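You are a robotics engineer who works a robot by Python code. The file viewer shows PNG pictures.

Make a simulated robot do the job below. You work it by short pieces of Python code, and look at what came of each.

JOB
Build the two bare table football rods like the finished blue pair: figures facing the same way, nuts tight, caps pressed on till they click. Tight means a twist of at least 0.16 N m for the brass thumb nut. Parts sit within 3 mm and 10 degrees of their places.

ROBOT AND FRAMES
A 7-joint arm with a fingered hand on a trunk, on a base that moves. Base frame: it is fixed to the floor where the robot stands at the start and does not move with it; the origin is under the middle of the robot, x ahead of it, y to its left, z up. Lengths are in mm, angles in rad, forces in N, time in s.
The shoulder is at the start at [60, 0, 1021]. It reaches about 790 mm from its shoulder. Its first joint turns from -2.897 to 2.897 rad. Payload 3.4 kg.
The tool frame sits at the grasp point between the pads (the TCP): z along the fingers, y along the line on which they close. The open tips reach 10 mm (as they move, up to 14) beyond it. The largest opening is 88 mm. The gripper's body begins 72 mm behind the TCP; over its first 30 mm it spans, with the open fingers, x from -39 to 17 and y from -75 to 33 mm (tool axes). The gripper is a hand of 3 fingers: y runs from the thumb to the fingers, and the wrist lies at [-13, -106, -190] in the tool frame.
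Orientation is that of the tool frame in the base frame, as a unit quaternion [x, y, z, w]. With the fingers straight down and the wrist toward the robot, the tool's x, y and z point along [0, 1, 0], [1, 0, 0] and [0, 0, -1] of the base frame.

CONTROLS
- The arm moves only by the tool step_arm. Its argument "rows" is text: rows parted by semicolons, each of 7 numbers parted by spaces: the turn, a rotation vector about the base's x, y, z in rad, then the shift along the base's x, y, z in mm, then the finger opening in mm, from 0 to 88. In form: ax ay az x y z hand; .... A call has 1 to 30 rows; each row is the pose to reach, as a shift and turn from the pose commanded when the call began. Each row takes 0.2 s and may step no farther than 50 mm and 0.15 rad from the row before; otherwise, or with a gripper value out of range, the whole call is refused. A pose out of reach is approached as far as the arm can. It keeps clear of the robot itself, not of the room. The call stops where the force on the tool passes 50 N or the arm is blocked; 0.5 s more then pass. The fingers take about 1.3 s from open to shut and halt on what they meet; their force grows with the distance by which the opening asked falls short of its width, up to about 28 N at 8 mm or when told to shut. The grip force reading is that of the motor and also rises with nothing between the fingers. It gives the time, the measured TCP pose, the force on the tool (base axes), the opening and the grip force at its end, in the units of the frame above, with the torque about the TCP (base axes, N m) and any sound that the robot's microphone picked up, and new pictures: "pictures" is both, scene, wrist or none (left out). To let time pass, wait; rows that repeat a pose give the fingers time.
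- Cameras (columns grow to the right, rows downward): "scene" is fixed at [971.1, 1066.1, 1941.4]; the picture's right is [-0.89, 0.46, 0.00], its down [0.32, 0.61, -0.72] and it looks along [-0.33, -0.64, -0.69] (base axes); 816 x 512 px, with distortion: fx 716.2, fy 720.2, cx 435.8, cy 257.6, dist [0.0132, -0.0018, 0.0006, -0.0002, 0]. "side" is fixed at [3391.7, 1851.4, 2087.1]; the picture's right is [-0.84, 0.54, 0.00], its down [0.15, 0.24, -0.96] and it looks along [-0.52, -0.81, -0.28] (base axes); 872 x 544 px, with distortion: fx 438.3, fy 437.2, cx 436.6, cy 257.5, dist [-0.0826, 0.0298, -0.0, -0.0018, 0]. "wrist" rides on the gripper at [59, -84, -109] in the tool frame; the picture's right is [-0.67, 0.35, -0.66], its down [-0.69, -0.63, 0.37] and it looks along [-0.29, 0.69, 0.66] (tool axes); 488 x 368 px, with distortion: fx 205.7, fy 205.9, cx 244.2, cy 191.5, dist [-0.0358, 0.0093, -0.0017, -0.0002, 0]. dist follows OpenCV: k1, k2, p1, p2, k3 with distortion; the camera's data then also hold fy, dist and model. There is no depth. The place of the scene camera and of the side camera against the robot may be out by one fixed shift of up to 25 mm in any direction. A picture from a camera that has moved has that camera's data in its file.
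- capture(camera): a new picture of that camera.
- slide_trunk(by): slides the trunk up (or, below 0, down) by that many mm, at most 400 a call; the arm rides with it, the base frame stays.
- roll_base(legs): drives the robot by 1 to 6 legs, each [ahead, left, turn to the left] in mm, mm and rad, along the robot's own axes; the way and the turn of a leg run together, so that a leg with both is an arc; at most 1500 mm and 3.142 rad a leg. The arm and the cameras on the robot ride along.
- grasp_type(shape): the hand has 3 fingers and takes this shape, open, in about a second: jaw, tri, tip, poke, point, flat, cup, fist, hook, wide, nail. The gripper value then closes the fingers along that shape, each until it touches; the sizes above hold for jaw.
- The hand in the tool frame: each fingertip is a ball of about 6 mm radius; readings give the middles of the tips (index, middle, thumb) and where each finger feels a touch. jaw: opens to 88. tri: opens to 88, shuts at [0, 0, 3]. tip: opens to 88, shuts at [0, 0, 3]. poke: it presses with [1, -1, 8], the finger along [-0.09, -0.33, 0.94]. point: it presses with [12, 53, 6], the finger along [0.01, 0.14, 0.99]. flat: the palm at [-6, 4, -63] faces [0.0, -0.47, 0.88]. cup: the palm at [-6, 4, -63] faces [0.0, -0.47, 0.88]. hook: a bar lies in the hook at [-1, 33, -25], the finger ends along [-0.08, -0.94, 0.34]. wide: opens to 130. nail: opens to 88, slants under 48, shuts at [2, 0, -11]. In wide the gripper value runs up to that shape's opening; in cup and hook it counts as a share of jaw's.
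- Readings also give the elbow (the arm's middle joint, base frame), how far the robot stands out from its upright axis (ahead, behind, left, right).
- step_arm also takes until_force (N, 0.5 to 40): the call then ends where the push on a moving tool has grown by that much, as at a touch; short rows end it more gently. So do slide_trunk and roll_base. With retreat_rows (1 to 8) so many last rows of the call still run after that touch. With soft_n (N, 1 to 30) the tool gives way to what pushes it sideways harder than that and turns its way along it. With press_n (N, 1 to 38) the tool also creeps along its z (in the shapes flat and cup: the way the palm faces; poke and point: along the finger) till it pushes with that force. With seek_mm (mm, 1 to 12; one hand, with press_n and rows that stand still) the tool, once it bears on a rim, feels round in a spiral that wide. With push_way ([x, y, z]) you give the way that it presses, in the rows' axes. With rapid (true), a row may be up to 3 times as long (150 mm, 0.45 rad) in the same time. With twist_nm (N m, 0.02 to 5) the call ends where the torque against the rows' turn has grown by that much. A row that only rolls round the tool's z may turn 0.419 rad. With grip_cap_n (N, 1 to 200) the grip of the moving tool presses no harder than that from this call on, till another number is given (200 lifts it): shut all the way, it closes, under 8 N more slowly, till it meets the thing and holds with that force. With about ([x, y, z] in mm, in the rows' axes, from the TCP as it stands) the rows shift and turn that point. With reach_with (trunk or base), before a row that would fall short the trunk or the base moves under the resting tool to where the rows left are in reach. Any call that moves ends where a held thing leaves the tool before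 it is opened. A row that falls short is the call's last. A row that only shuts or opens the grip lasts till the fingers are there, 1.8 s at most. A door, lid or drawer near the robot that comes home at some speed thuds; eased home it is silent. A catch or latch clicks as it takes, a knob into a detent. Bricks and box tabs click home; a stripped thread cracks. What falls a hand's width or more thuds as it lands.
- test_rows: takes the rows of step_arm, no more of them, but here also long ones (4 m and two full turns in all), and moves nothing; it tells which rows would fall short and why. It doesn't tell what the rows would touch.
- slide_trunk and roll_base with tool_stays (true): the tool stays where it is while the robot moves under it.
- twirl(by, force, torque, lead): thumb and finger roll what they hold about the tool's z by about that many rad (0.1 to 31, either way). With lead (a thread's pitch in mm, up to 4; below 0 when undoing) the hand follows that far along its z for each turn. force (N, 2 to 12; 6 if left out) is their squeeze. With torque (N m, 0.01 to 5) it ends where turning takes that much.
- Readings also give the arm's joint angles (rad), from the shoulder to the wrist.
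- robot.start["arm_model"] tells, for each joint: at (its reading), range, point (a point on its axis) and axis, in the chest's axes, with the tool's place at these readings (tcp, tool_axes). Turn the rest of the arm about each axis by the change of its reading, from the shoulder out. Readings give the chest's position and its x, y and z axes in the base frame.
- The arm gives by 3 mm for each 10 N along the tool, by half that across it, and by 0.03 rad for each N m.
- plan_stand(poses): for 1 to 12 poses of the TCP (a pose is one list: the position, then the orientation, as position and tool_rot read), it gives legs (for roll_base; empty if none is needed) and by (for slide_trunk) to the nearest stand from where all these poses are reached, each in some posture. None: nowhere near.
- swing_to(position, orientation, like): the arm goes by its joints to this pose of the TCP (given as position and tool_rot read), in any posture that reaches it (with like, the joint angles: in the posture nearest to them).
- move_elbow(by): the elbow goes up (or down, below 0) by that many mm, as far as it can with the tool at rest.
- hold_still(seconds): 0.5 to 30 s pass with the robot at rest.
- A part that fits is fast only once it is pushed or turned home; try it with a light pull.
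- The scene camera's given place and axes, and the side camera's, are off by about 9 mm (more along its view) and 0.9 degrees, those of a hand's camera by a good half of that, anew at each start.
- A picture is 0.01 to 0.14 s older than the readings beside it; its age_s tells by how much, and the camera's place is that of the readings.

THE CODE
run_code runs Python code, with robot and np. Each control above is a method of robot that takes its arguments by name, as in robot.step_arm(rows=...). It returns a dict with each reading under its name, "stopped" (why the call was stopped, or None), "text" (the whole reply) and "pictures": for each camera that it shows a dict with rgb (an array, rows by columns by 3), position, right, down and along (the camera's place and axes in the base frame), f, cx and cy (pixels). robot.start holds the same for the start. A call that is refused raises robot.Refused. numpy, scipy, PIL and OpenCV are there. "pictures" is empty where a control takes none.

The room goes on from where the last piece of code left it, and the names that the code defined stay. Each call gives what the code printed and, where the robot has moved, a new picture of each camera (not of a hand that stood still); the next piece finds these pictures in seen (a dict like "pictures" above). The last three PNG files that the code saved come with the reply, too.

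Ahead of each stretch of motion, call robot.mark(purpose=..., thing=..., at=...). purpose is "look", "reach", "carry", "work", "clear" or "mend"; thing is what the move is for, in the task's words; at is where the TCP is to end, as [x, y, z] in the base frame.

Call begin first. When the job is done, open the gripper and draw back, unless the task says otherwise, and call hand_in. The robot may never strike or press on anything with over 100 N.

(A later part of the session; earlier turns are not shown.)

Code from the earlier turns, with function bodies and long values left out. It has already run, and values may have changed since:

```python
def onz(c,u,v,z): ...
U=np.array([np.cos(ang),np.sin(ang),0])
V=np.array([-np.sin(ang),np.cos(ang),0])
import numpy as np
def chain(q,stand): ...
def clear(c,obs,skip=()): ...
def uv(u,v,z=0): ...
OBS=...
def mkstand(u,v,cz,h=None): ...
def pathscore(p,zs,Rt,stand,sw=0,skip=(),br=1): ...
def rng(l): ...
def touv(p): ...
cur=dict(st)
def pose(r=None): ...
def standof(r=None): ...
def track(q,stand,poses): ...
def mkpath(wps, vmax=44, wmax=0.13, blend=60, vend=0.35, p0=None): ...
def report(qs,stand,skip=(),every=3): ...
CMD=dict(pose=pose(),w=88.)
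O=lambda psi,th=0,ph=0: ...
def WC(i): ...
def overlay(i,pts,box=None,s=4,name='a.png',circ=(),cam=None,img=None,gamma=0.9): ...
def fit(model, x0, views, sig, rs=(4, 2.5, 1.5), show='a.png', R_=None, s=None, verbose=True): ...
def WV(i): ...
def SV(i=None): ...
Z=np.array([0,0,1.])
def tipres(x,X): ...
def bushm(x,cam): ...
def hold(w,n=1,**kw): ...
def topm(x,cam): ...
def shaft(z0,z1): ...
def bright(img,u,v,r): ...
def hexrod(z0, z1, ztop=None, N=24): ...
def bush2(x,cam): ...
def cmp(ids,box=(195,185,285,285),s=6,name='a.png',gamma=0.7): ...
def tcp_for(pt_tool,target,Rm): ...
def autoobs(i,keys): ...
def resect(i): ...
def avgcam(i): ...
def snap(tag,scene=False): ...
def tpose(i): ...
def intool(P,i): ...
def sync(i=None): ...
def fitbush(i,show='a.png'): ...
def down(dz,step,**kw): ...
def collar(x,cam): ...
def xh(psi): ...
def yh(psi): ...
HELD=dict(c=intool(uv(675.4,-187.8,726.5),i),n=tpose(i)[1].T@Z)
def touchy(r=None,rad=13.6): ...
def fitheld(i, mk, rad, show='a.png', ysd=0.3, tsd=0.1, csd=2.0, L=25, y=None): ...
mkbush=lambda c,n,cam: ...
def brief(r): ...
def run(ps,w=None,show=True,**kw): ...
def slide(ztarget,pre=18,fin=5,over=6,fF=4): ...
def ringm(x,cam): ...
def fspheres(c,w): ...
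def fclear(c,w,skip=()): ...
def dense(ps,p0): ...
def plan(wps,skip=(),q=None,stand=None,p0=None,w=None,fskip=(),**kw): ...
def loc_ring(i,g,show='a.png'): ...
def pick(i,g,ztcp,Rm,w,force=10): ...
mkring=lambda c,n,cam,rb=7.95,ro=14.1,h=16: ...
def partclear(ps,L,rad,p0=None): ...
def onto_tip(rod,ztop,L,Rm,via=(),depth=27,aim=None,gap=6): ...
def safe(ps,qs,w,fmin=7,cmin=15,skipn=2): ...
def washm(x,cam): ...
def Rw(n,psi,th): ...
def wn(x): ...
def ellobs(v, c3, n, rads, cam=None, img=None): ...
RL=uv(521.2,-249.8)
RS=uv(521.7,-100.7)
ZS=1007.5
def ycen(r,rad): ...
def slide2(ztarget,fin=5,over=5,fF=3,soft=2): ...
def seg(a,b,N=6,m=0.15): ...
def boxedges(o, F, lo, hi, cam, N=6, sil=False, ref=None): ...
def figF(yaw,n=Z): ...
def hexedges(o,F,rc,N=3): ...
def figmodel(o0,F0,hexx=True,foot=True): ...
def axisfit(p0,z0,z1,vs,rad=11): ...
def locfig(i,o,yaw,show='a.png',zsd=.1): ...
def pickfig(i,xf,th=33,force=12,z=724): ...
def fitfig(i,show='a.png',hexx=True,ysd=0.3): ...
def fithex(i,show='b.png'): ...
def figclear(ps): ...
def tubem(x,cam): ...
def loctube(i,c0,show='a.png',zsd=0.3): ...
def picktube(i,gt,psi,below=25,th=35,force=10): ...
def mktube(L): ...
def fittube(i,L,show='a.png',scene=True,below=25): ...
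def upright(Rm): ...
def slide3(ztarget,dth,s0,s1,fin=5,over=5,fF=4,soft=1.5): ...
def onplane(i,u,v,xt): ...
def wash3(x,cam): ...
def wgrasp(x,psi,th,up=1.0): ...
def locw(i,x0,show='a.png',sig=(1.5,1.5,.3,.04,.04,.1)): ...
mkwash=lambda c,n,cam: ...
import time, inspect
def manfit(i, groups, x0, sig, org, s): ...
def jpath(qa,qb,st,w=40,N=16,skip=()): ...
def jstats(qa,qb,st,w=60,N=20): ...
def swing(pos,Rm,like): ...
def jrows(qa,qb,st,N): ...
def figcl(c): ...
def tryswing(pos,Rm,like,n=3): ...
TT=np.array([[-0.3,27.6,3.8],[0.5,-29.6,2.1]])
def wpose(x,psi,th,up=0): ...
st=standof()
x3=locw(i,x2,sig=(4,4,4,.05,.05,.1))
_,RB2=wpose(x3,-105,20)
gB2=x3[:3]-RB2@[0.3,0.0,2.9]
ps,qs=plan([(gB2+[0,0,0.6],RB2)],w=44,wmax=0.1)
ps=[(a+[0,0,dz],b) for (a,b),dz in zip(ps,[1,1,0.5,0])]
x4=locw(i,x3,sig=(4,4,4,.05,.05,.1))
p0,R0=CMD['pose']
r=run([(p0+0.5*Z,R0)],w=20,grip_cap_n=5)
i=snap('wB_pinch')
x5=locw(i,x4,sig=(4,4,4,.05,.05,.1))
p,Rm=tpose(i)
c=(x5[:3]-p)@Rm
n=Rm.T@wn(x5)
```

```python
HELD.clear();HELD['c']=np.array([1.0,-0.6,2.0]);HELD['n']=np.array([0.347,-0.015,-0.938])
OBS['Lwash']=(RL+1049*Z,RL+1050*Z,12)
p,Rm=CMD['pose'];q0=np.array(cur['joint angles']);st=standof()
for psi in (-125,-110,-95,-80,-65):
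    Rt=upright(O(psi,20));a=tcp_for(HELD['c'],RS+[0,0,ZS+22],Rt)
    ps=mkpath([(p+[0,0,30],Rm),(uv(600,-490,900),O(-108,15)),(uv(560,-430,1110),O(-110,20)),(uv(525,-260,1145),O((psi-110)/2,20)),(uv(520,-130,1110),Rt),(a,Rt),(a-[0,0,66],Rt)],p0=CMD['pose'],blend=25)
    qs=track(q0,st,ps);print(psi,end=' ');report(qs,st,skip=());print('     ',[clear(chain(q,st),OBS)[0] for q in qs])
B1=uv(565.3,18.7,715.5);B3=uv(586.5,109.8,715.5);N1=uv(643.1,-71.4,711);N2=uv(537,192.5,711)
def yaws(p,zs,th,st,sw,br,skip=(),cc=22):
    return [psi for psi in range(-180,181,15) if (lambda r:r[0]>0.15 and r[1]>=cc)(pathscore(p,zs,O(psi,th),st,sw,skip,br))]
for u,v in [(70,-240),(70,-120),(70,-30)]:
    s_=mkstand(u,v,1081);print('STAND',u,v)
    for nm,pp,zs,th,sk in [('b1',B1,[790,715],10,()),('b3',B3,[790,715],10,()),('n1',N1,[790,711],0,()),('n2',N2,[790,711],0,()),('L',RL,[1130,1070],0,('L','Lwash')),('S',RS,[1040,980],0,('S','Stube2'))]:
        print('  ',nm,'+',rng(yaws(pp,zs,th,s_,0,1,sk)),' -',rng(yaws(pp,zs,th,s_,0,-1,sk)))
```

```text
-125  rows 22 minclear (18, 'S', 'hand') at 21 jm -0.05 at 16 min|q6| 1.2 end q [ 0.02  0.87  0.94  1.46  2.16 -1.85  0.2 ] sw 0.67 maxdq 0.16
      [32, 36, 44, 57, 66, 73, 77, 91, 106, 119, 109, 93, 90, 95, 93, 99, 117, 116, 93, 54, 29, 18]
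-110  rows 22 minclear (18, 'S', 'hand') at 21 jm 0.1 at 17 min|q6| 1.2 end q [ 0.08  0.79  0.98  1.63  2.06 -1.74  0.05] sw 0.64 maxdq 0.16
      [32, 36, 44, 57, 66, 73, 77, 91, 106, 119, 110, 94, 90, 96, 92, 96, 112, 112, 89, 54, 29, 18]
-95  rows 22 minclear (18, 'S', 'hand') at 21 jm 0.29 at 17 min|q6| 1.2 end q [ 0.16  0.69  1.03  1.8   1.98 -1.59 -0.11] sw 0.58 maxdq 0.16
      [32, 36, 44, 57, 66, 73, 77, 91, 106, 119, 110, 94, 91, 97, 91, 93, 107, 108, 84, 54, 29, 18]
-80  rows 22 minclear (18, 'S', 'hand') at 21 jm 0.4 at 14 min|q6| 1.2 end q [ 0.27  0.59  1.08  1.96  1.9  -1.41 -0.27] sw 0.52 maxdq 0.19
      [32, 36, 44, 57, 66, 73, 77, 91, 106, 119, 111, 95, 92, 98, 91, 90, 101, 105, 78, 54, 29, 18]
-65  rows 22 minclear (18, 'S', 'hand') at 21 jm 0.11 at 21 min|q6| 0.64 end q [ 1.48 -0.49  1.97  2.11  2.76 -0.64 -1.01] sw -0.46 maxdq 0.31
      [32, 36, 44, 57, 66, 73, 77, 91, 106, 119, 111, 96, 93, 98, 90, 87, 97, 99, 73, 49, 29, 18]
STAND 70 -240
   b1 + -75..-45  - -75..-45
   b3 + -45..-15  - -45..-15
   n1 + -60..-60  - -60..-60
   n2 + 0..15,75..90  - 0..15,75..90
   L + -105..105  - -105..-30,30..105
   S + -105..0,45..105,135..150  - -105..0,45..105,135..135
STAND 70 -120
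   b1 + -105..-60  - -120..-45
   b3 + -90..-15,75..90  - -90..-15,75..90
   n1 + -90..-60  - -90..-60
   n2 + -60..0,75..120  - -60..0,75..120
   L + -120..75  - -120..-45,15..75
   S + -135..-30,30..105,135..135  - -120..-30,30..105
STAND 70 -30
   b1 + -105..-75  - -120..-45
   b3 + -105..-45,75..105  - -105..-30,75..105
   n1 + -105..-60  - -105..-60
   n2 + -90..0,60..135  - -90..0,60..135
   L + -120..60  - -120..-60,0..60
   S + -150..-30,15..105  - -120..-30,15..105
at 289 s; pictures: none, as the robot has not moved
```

```python
Rt=upright(O(-85,20));a=tcp_for(HELD['c'],RS+[0,0,ZS+22],Rt)
ps,qs=plan([(p+[0,0,30],Rm),(uv(600,-490,900),O(-108,15)),(uv(565,-420,1110),O(-108,20)),(uv(535,-260,1142),O(-98,20)),(uv(520,-135,1100),Rt),(a,Rt)],w=32,blend=30)
print([clear(chain(q,st),OBS)[0] for q in qs]);partclear(ps,3,18)
safe(ps,qs,32,cmin=28)
robot.mark(purpose='carry',thing='washer',at=[float(x) for x in RS+[0,0,965]])
r=run(ps);brief(r)
i=snap('wB_overS',scene=True)
p,Rm=tpose(i);n=Rm@HELD['n'];x=locw(i,np.r_[p+Rm@(HELD['c']+[-0.3,0.5,0.8]),n[:2]/n[2]],sig=(2,2,2,.1,.1,.1));print(((x[:3]-p)@Rm).round(2),(Rm.T@wn(x)).round(3))
cmp([i-1,i],name='b.png')
```

```text
rows 20 minclear (32, 'Lfig2', 'fore') at 0 jm 0.47 at 19 min|q6| 1.2 end q [ 0.31  0.48  1.16  1.84  2.04 -1.54 -0.37] sw 0.46 maxdq 0.16
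   fingers (19, 'L') at 14 [150, 167, 183, 191, 177, 154, 136, 129, 129, 127, 106, 71, 44, 35, 19, 28, 46, 33, 29, 19]
[32, 36, 44, 57, 66, 71, 74, 87, 101, 113, 105, 91, 89, 91, 83, 84, 96, 90, 76, 71]
   part [155, 167, 189, 204, 219, 196, 170, 151, 138, 129, 108, 77, 44, 34, 26, 43, 52, 44, 29, 16] min 16
t 293.2 uv [ 520.4  -99.9 1029.3] F [0.1, 0.1, -0.8] w 30.1 2.7 q [ 0.3   0.49  1.14  1.83  2.04 -1.54 -0.37] sw 0.46 cz 1080.9 
   stop: - | sound: [] tips [[-0.2, 20.6, 4.1], [-6.8, -3.0, -46.0], [0.3, -22.4, 2.5]] touch [[1.6, 17.4, 4.3], None, [-0.2, -17.5, 4.1]]
 fit rms [0.19] sd [0.36 0.82 1.24 0.03 0.03 0.1 ]
[ 522.9 -100.2 1027.2] slope -0.04 0.07 tcp [ 520.  -100.3 1030. ]
[1.66 0.19 3.68] [ 0.323 -0.085 -0.943]
at 293 s; pictures: scene, wrist, side, a.png, b.png
```

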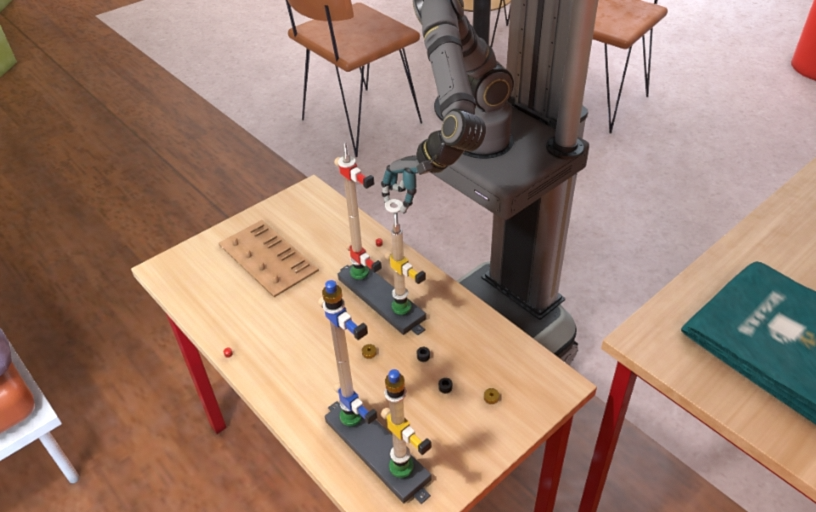

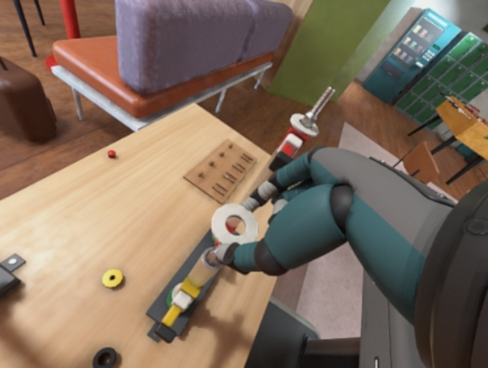

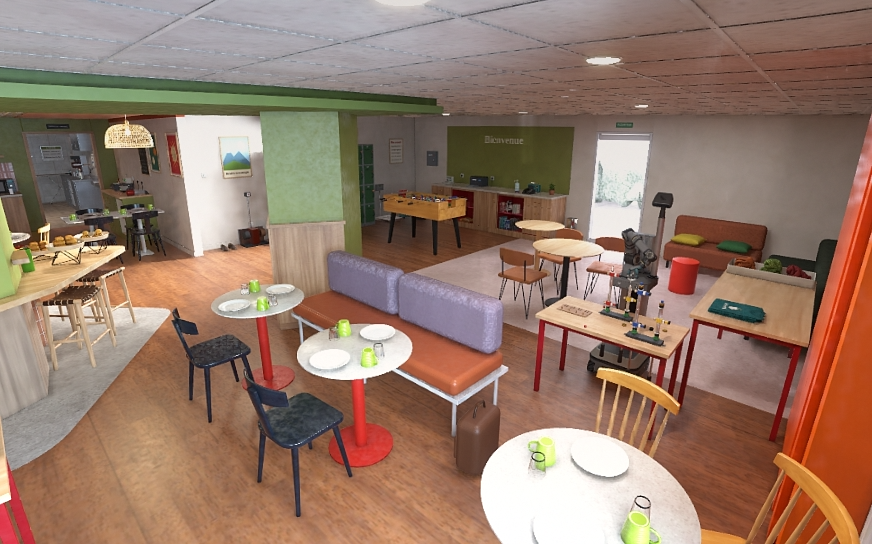

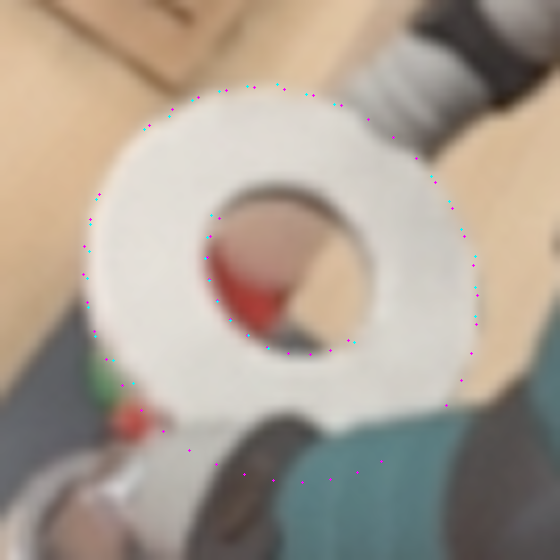

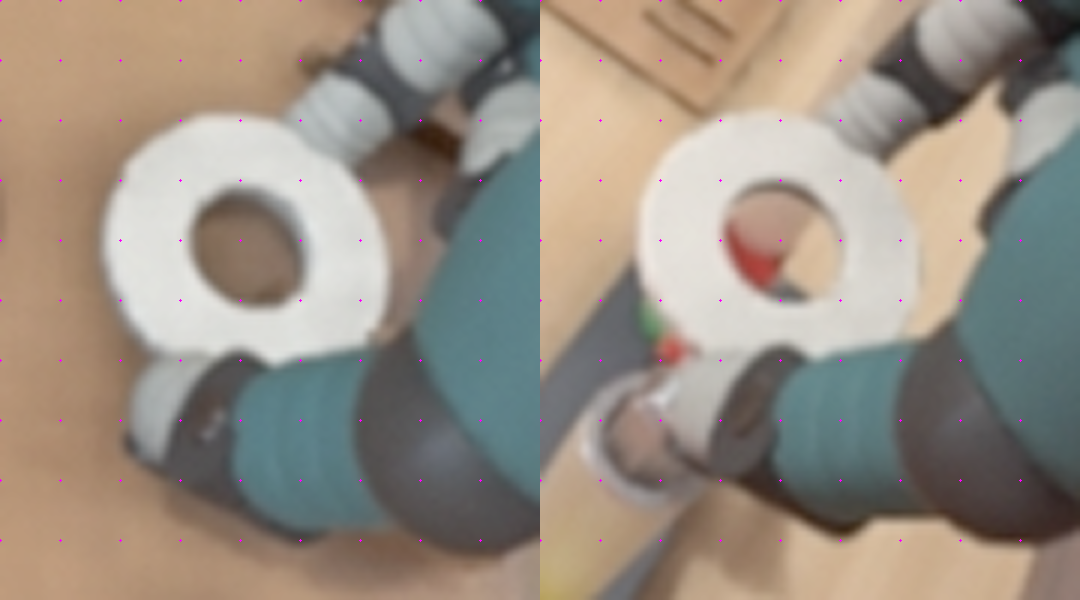

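```python
HELD['c']=np.array([1.9,-0.2,3.0]);n=np.array([0.33,-0.05,-0.943]);HELD['n']=n/np.linalg.norm(n)
sync(i);Rm=upright(CMD['pose'][1])
r=onto_tip(RS,ZS,3,Rm,depth=20);brief(r)
i=snap('wB_ontip');p,Rm=tpose(i);print(touv(p+Rm@HELD['c']))
overlay(i,[RS+[0,0,z] for z in (ZS,1000,990,980)]+[p+Rm@HELD['c']],box=(200,180,280,270),s=8,name='b.png')
```

```text
rows 4 minclear (41, 'S', 'hand') at 3 jm 0.51 at 0 min|q6| 1.47 end q [ 0.29  0.54  1.12  1.89  2.01 -1.47 -0.31] sw 0.5 maxdq 0.02
t 294.5 uv [ 519.8 -100.9  992.8] F [-0.7, -0.2, 0.4] w 30.7 2.8 q [ 0.29  0.55  1.11  1.88  2.01 -1.46 -0.32] sw 0.5 cz 1080.9 
   stop: - | sound: [] tips [[-0.2, 20.6, 4.1], [-6.9, -3.5, -45.0], [-0.1, -21.8, 1.8]] touch [[1.1, 16.8, 3.9], None, [-0.4, -17.3, 3.0]]
[ 522.8 -101.4  990.8]
at 295 s; pictures: scene, wrist, side, b.png
```

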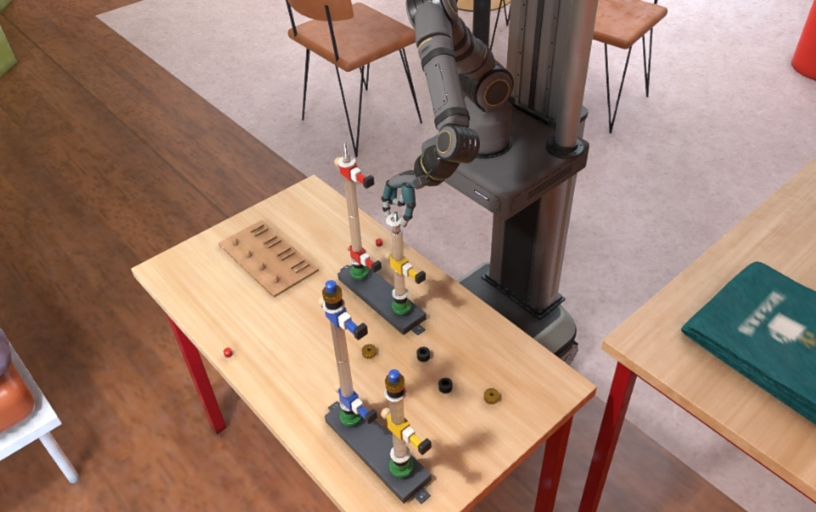

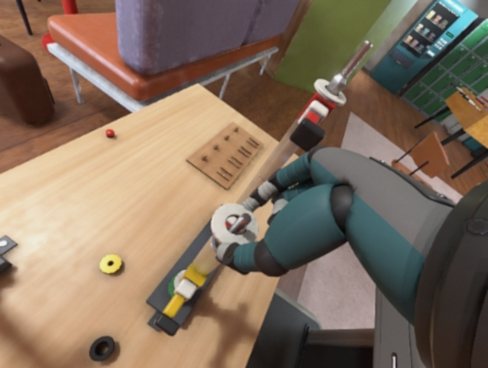

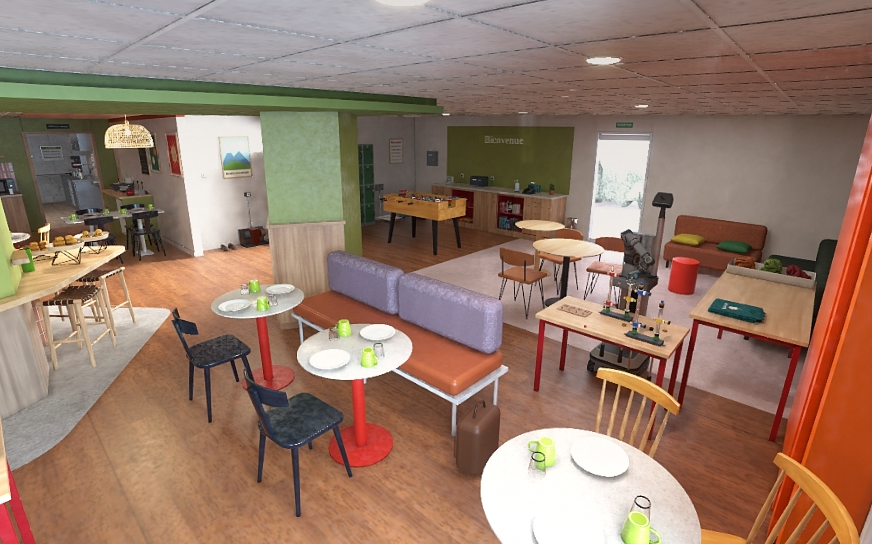

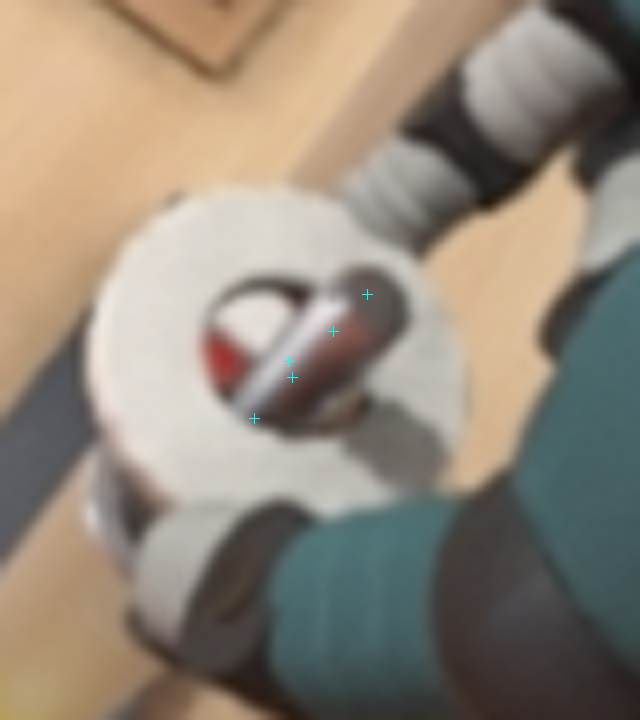

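```python
c=WC(i);hc=onz(c,200+286/8-0.5,180+356/8-0.5,990.5);print(touv(hc))
d=RS-hc;d[2]=0;print(d@U,d@V)
p0,R0=CMD['pose'];dz=pose()[0][2]-965.5
ps=[(p0+0.8*d-k*Z,R0) for k in (5,10,14,18,22,dz)]
r=run(ps,until_force=3,soft_n=1.5);brief(r)
i=snap('wB_seat');cmp([i-1,i],name='b.png')
```

```text
[ 523.3 -101.9  990.5]
-1.5773380476175114 1.1508694947426055
t 296.2 uv [518.5 -99.5 964.8] F [-0.2, 0.1, -0.4] w 31.1 2.5 q [ 0.25  0.6   1.06  1.9   1.97 -1.43 -0.25] sw 0.52 cz 1080.9 
   stop: - | sound: [] tips [[-0.2, 20.6, 4.1], [-6.9, -3.5, -45.0], [-0.1, -21.8, 1.8]] touch [[0.4, 16.6, 4.0], None, [0.0, -16.3, 3.8]]
at 296 s; pictures: scene, wrist, side, b.png
```

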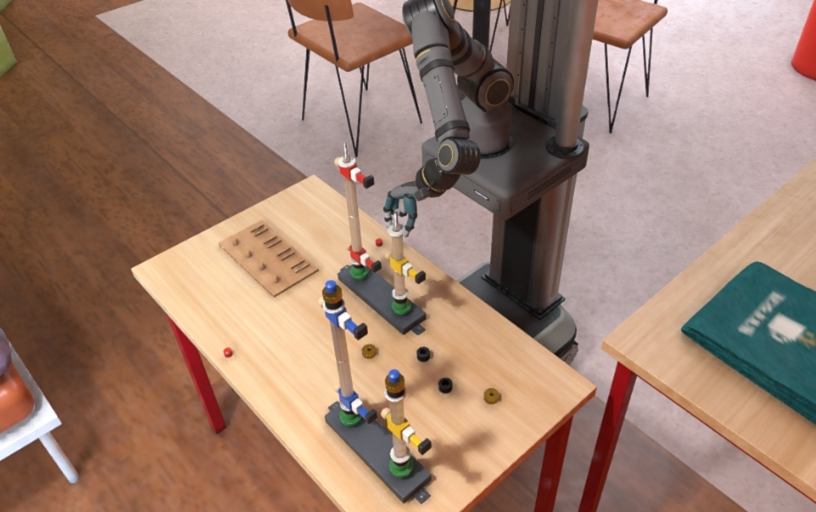

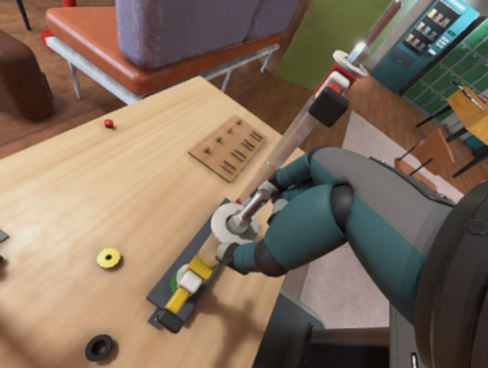

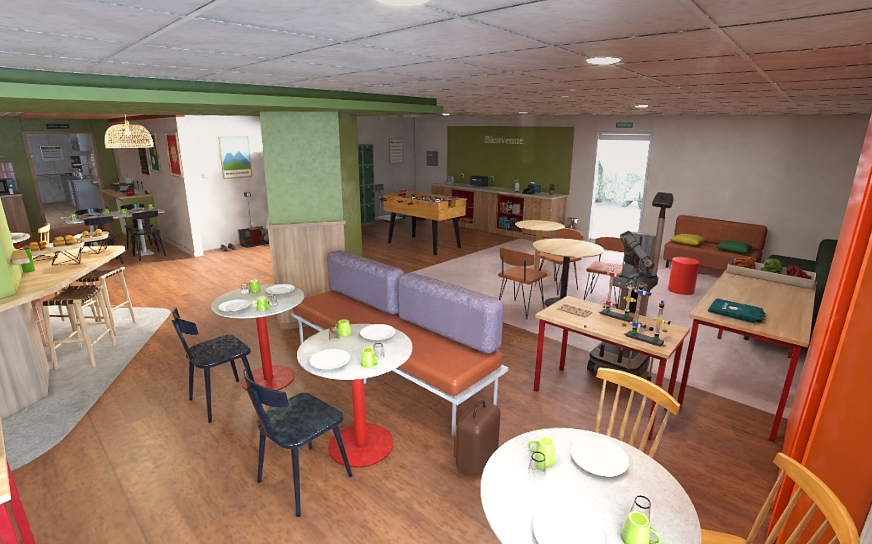

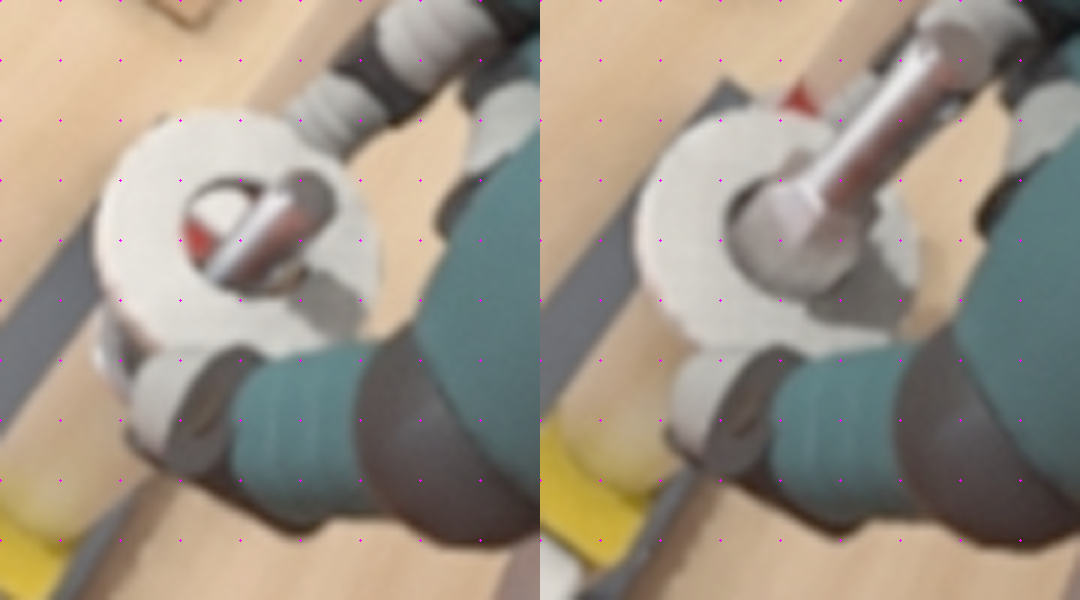

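```python
p,Rm=CMD['pose'];q0=np.array(cur['joint angles']);st=standof()
OBS['Swash']=(RS+959*Z,RS+960*Z,12)
for psi,th in ((-75,15),(-65,15),(-55,15),(-65,25)):
    wps=[(p-6*xh(-85)+25*Z,Rm),(p-6*xh(-85)+62*Z,Rm),(uv(535,-30,1035),O(-80,18)),(uv(560,25,900),O(psi,th)),(B1+[0,0,25],O(psi,th)),(B1,O(psi,th))]
    print(psi,th);ps,qs=plan(wps,w=44,blend=25);print([clear(chain(q,st),OBS)[0] for q in qs])
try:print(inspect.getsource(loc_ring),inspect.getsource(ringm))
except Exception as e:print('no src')
```

```text
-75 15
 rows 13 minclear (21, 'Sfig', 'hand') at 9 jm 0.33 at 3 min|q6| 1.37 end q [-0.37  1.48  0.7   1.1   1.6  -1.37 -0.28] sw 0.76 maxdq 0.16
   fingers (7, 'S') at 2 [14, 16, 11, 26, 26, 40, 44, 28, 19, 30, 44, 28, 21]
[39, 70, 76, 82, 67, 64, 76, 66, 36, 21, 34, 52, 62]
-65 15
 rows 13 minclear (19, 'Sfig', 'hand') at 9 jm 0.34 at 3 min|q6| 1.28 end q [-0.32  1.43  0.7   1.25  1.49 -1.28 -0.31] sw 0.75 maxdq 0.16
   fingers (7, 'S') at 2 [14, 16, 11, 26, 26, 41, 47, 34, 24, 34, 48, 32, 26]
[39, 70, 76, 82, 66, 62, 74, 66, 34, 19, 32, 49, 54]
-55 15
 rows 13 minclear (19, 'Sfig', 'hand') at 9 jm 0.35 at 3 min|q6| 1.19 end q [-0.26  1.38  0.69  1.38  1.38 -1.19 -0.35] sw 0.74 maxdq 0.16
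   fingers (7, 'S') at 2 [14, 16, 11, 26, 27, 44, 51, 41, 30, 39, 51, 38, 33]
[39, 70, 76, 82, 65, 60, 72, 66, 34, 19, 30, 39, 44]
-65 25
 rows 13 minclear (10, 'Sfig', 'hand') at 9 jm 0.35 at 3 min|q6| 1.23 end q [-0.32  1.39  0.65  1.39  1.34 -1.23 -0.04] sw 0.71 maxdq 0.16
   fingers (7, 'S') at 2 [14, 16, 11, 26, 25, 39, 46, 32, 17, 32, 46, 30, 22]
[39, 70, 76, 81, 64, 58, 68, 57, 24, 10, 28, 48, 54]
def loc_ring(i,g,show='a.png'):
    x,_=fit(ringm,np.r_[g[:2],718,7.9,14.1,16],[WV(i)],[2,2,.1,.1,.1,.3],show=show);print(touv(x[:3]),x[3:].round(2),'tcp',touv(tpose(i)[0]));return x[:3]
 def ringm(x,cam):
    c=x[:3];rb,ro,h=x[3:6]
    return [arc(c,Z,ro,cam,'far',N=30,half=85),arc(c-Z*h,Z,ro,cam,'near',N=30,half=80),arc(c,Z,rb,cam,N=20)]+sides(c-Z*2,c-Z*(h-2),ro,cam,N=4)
at 296 s; pictures: none, as the robot has not moved
```

```python
psi,th=-62,12
wps=[(p-5*xh(-85)+25*Z,Rm),(p-5*xh(-85)+70*Z,Rm),(uv(545,-25,1040),O(-78,14)),(uv(582,35,900),O(psi,8)),(B1+[0,0,24],O(psi,th))]
ps,qs=plan(wps,w=44,blend=22);print([clear(chain(q,st),OBS)[0] for q in qs]);safe(ps,qs,44,cmin=25)
robot.mark(purpose='clear',thing='washer',at=[float(x) for x in wps[1][0]])
r=hold(44);brief(r);i=snap('wB_released');cmp([i-1,i],name='b.png')
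robot.mark(purpose='reach',thing='rubber bumper',at=[float(x) for x in B1])
r=run(ps,w=44)
i=snap('b1_hover',scene=True);gb=loc_ring(i,B1)
```

```text
rows 13 minclear (31, 'Sfig', 'hand') at 10 jm 0.3 at 3 min|q6| 1.3 end q [-0.28  1.36  0.73  1.3   1.52 -1.3  -0.41] sw 0.76 maxdq 0.2
   fingers (11, 'Swash') at 0 [14, 19, 15, 34, 40, 52, 69, 63, 52, 41, 52, 48, 39]
[39, 70, 80, 91, 82, 75, 84, 97, 68, 41, 31, 37, 43]
t 297.3 uv [518.7 -99.7 964.9] F [0.0, 0.2, -0.4] w 42.5 0.0 q [ 0.25  0.6   1.06  1.9   1.97 -1.43 -0.25] sw 0.52 cz 1080.9 
   stop: - | sound: [] tips [[0.2, 28.0, 4.5], [-6.6, -2.5, -41.0], [0.7, -28.3, 2.7]] touch None
t 300.4 uv [566.   19.5 739.1] F [-0.4, -0.6, -0.1] w 43.6 0.0 q [-0.29  1.37  0.73  1.28  1.53 -1.3  -0.43] sw 0.76 cz 1081.0 
 fit rms [0.18] sd [0.14 0.14 0.1  0.09 0.08 0.28]
[563.9  20.1 718. ] [ 7.88 14.11 16.13] tcp [566.7  19.1 739.3]
at 300 s; pictures: scene, wrist, side, b.png, a.png
```

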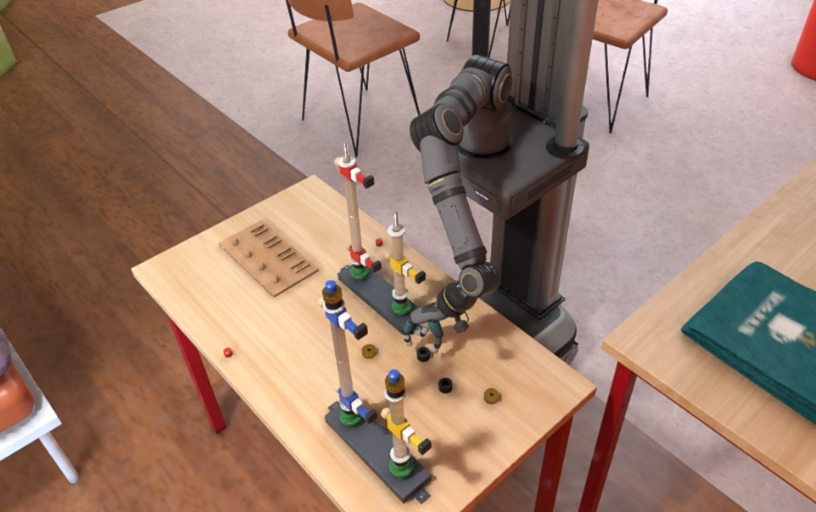

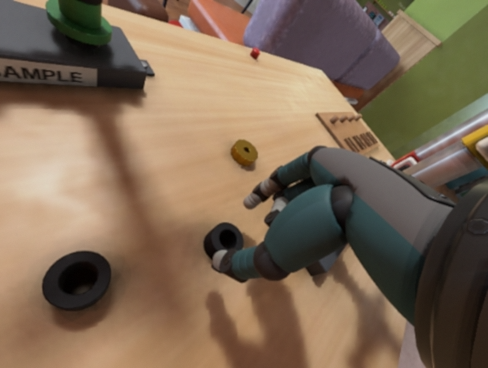

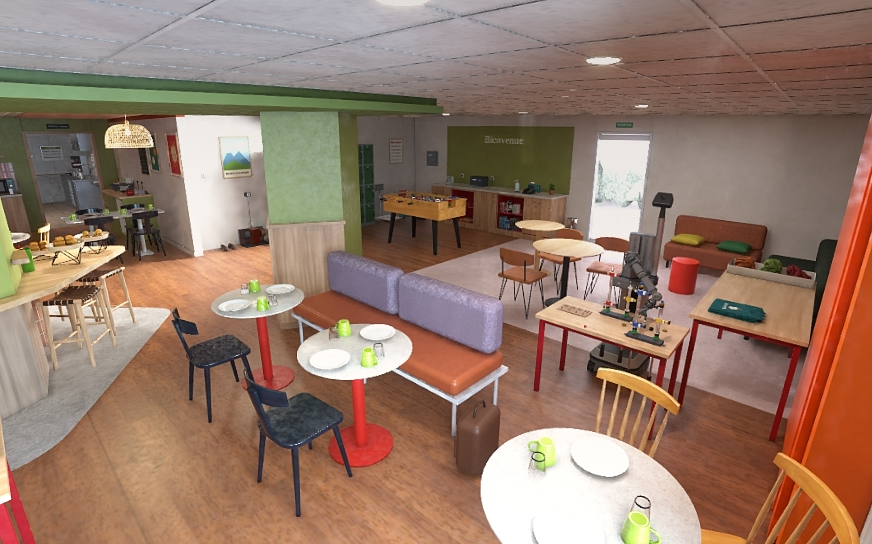

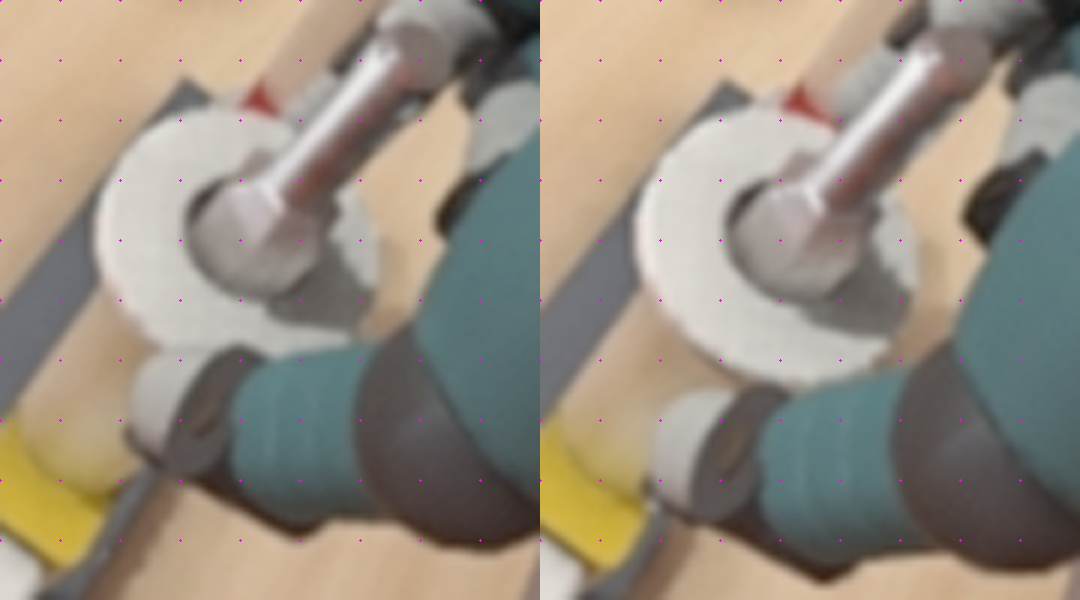

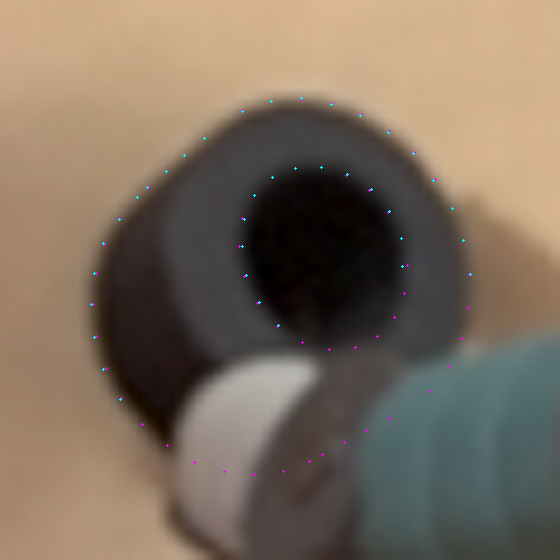

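```python
def pinch(i,top,zc,Rm,w0,wc,force):
    sync(i);g=np.r_[top[:2],zc]-Rm@[0,-0.5,3]
    r=run(mkpath([(g,Rm)],vmax=14,p0=CMD['pose']),w=w0)
    r=hold(wc,grip_cap_n=force);brief(r);j=snap('pinch')
    HELD.clear();HELD.update(c=intool(top,j),n=tpose(j)[1].T@Z);return j
j=pinch(i,gb,712,O(psi,th),38,0,7)
fitheld(j,mkring,14,L=16)
p,Rm=CMD['pose']
Rt=upright(O(-78,12));a=tcp_for(HELD['c']-16*HELD['n'],RS+[0,0,ZS+20],Rt)
ps,qs=plan([(p+[0,0,25],Rm),(uv(582,35,900),O(psi,8)),(uv(550,-20,1050),O(-74,11)),(a+[0,0,14]+12*V,Rt),(a,Rt)],w=26,blend=22);print([clear(chain(q,st),OBS)[0] for q in qs]);partclear(ps,16,14)
```

```text
t 301.6 uv [565.1  19.5 715.1] F [0.0, -0.3, 0.1] w 39.4 0.0 q [-0.32  1.43  0.7   1.24  1.51 -1.27 -0.4 ] sw 0.75 cz 1081.0 
t 303.1 uv [565.   19.5 715. ] F [0.0, 0.2, 0.0] w 25.5 7.1 q [-0.32  1.43  0.7   1.24  1.51 -1.27 -0.4 ] sw 0.75 cz 1081.0 
   stop: - | sound: [] tips [[-0.8, 15.5, 3.3], [-6.7, -3.2, -44.1], [-0.1, -19.2, 2.1]] touch [[0.0, 12.6, 3.0], None, [0.3, -14.4, 2.0]]
ytouch -0.9 top [564.1  19.9 717. ] bottom [564.2  20.  701. ] tool [ 1.25 -0.91 -2.36] lean [11.6  0.1] tcp [563.9  18.8 714.5]
 rows 12 minclear (30, 'Sfig', 'hand') at 1 jm 0.27 at 8 min|q6| 1.3 end q [ 0.31  0.49  1.15  1.76  2.09 -1.58 -0.64] sw 0.47 maxdq 0.17
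   fingers (26, 'S') at 11 [41, 52, 41, 52, 65, 74, 60, 55, 52, 34, 32, 26]
[44, 30, 40, 69, 97, 86, 81, 93, 105, 97, 92, 77]
   part [56, 71, 70, 67, 69, 73, 89, 77, 60, 33, 27, 17] min 17
at 303 s; pictures: scene, wrist, side, a.png
```

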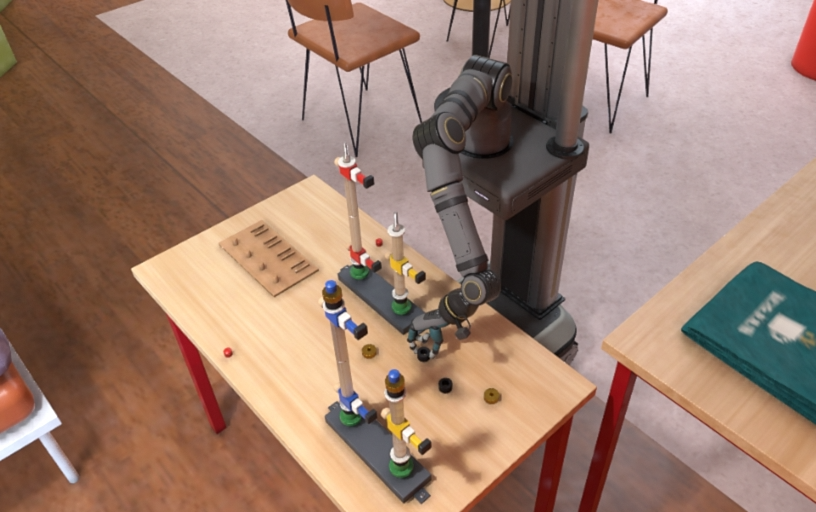

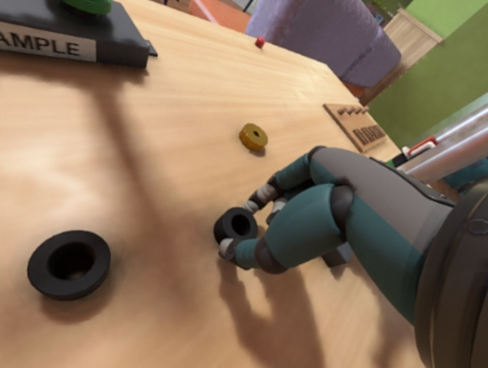

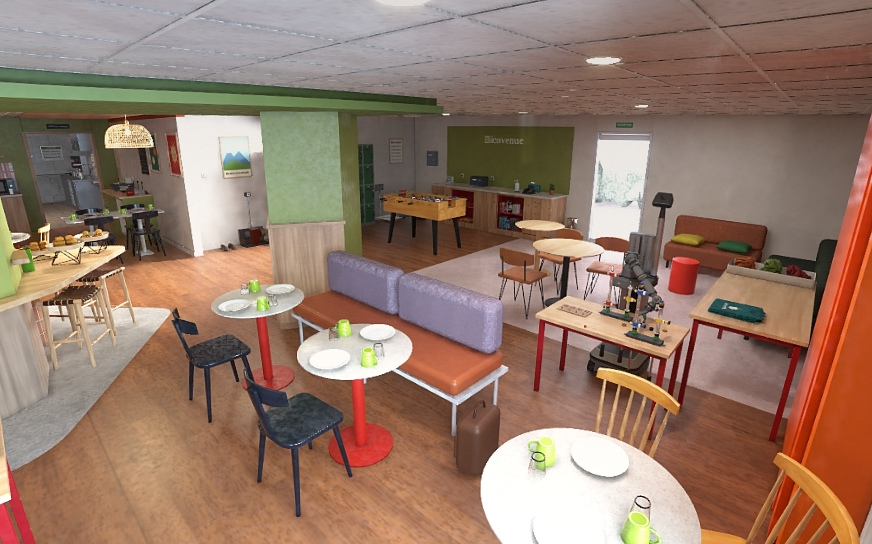

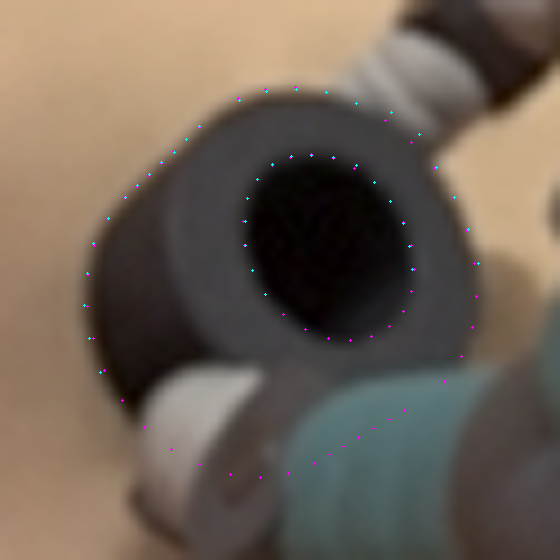

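```python
safe(ps,qs,26,cmin=25)
robot.mark(purpose='carry',thing='rubber bumper',at=[float(x) for x in RS+[0,0,975]])
r=run(ps);brief(r)
i=snap('b1_overS',scene=True);fitheld(i,mkring,14,L=16)
```

```text
t 306.7 uv [ 521.3 -101.9 1039.6] F [-0.9, 0.0, 0.4] w 23.2 6.9 q [ 0.31  0.49  1.14  1.75  2.09 -1.57 -0.64] sw 0.47 cz 1081.2 
   stop: - | sound: [] tips [[-0.8, 15.5, 3.3], [-6.8, -1.7, -49.1], [0.8, -17.2, 2.3]] touch [[0.4, 13.7, 3.1], None, [0.4, -14.0, 2.0]]
ytouch -0.15 top [ 521.8 -102.3 1042. ] bottom [ 521.7 -102.6 1026. ] tool [ 1.17 -0.16 -1.32] lean [12.1 -1. ] tcp [ 520.9 -102.7 1040.5]
at 307 s; pictures: scene, wrist, side, a.png
```

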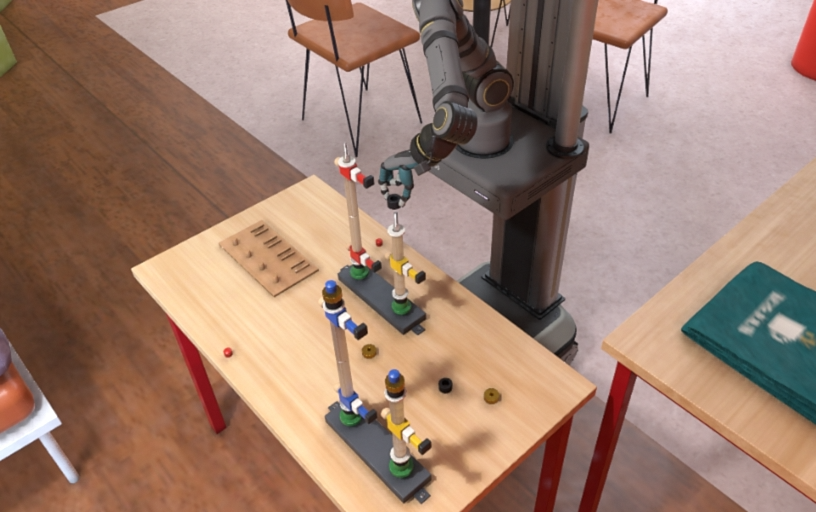

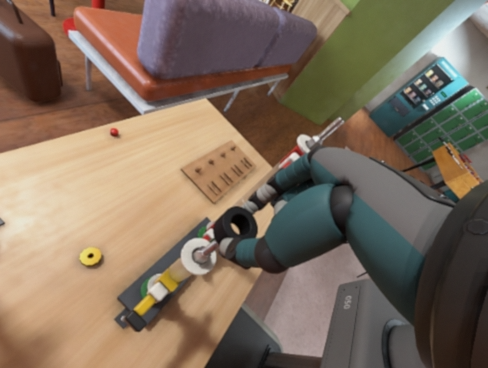

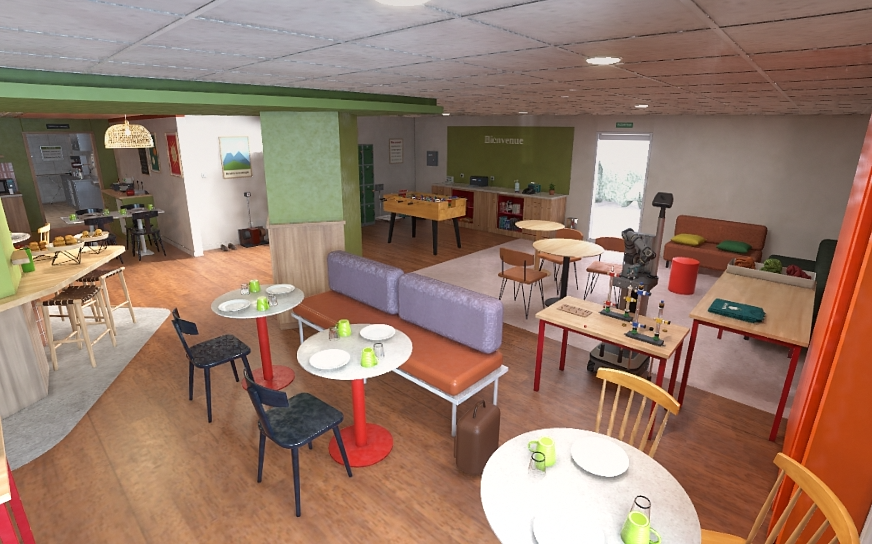

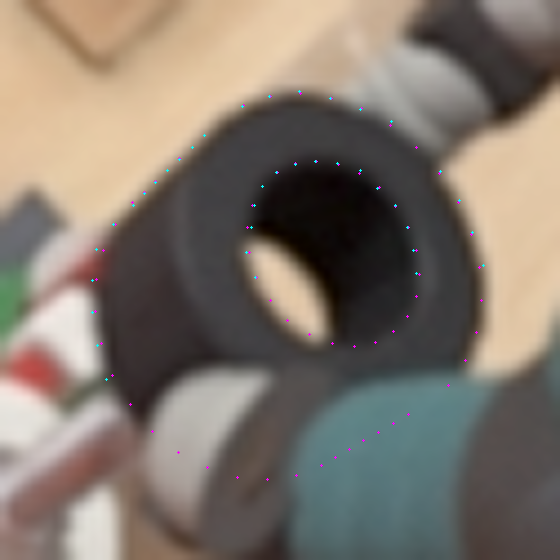

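```python
sync(i);Rm=upright(CMD['pose'][1])
r=onto_tip(RS,ZS,16,Rm,depth=24);brief(r)
i=snap('b1_ontip');fitheld(i,mkring,14,L=16)
p,Rm=tpose(i);d=RS-(p+Rm@(HELD['c']-14*HELD['n']));d[2]=0;print('corr',d@U,d@V)
if np.linalg.norm(d)<3.5 and np.linalg.norm(r['force'])<2.5:
    p0,R0=CMD['pose']
    r=run([(p0+0.8*d-k*Z,R0) for k in (4,8,13,18,21,24,27)],until_force=3.5,soft_n=1.5);brief(r)
    i=snap('b1_seat',scene=True);cmp([i-1,i],name='b.png');p,Rm=tpose(i);print(touv(p+Rm@HELD['c']))
```

```text
rows 4 minclear (44, 'S', 'hand') at 3 jm 0.48 at 0 min|q6| 1.49 end q [ 0.28  0.55  1.1   1.83  2.04 -1.49 -0.54] sw 0.5 maxdq 0.02
t 308.0 uv [ 520.5 -100.7  997.6] F [0.0, 0.5, 0.5] w 23.2 6.7 q [ 0.29  0.56  1.11  1.83  2.02 -1.5  -0.53] sw 0.52 cz 1081.0 
   stop: - | sound: [] tips [[-0.8, 15.5, 3.3], [-6.8, -1.7, -49.1], [0.8, -17.2, 2.3]] touch [[-0.1, 13.4, 2.7], None, [0.4, -14.6, 2.2]]
ytouch -0.6 top [ 521.1 -100.7  999.8] bottom [ 521.  -100.5  983.8] tool [ 1.48 -0.6  -2.09] lean [12.3  0. ] tcp [ 520.3 -101.5  997.4]
corr 0.6584862938438565 -0.1768561189179221
t 309.8 uv [ 520.5 -100.5  976.9] F [-0.8, -0.1, 1.2] w 23.1 6.5 q [ 0.26  0.6   1.08  1.85  1.99 -1.48 -0.49] sw 0.53 cz 1081.0 | STOP stopped in row 7: the force on the tool changed by as much as was asked; the commanded pos
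   stop: stopped in row 7: the force on the tool  | sound: [] tips [[-0.8, 15.5, 3.3], [-6.8, -1.7, -49.1], [0.8, -17.2, 2.3]] touch [[-0.6, 13.2, 2.5], None, [-0.3, -13.9, 1.7]]
[ 521.  -100.9  979.9]
at 310 s; pictures: scene, wrist, side, a.png, b.png
```

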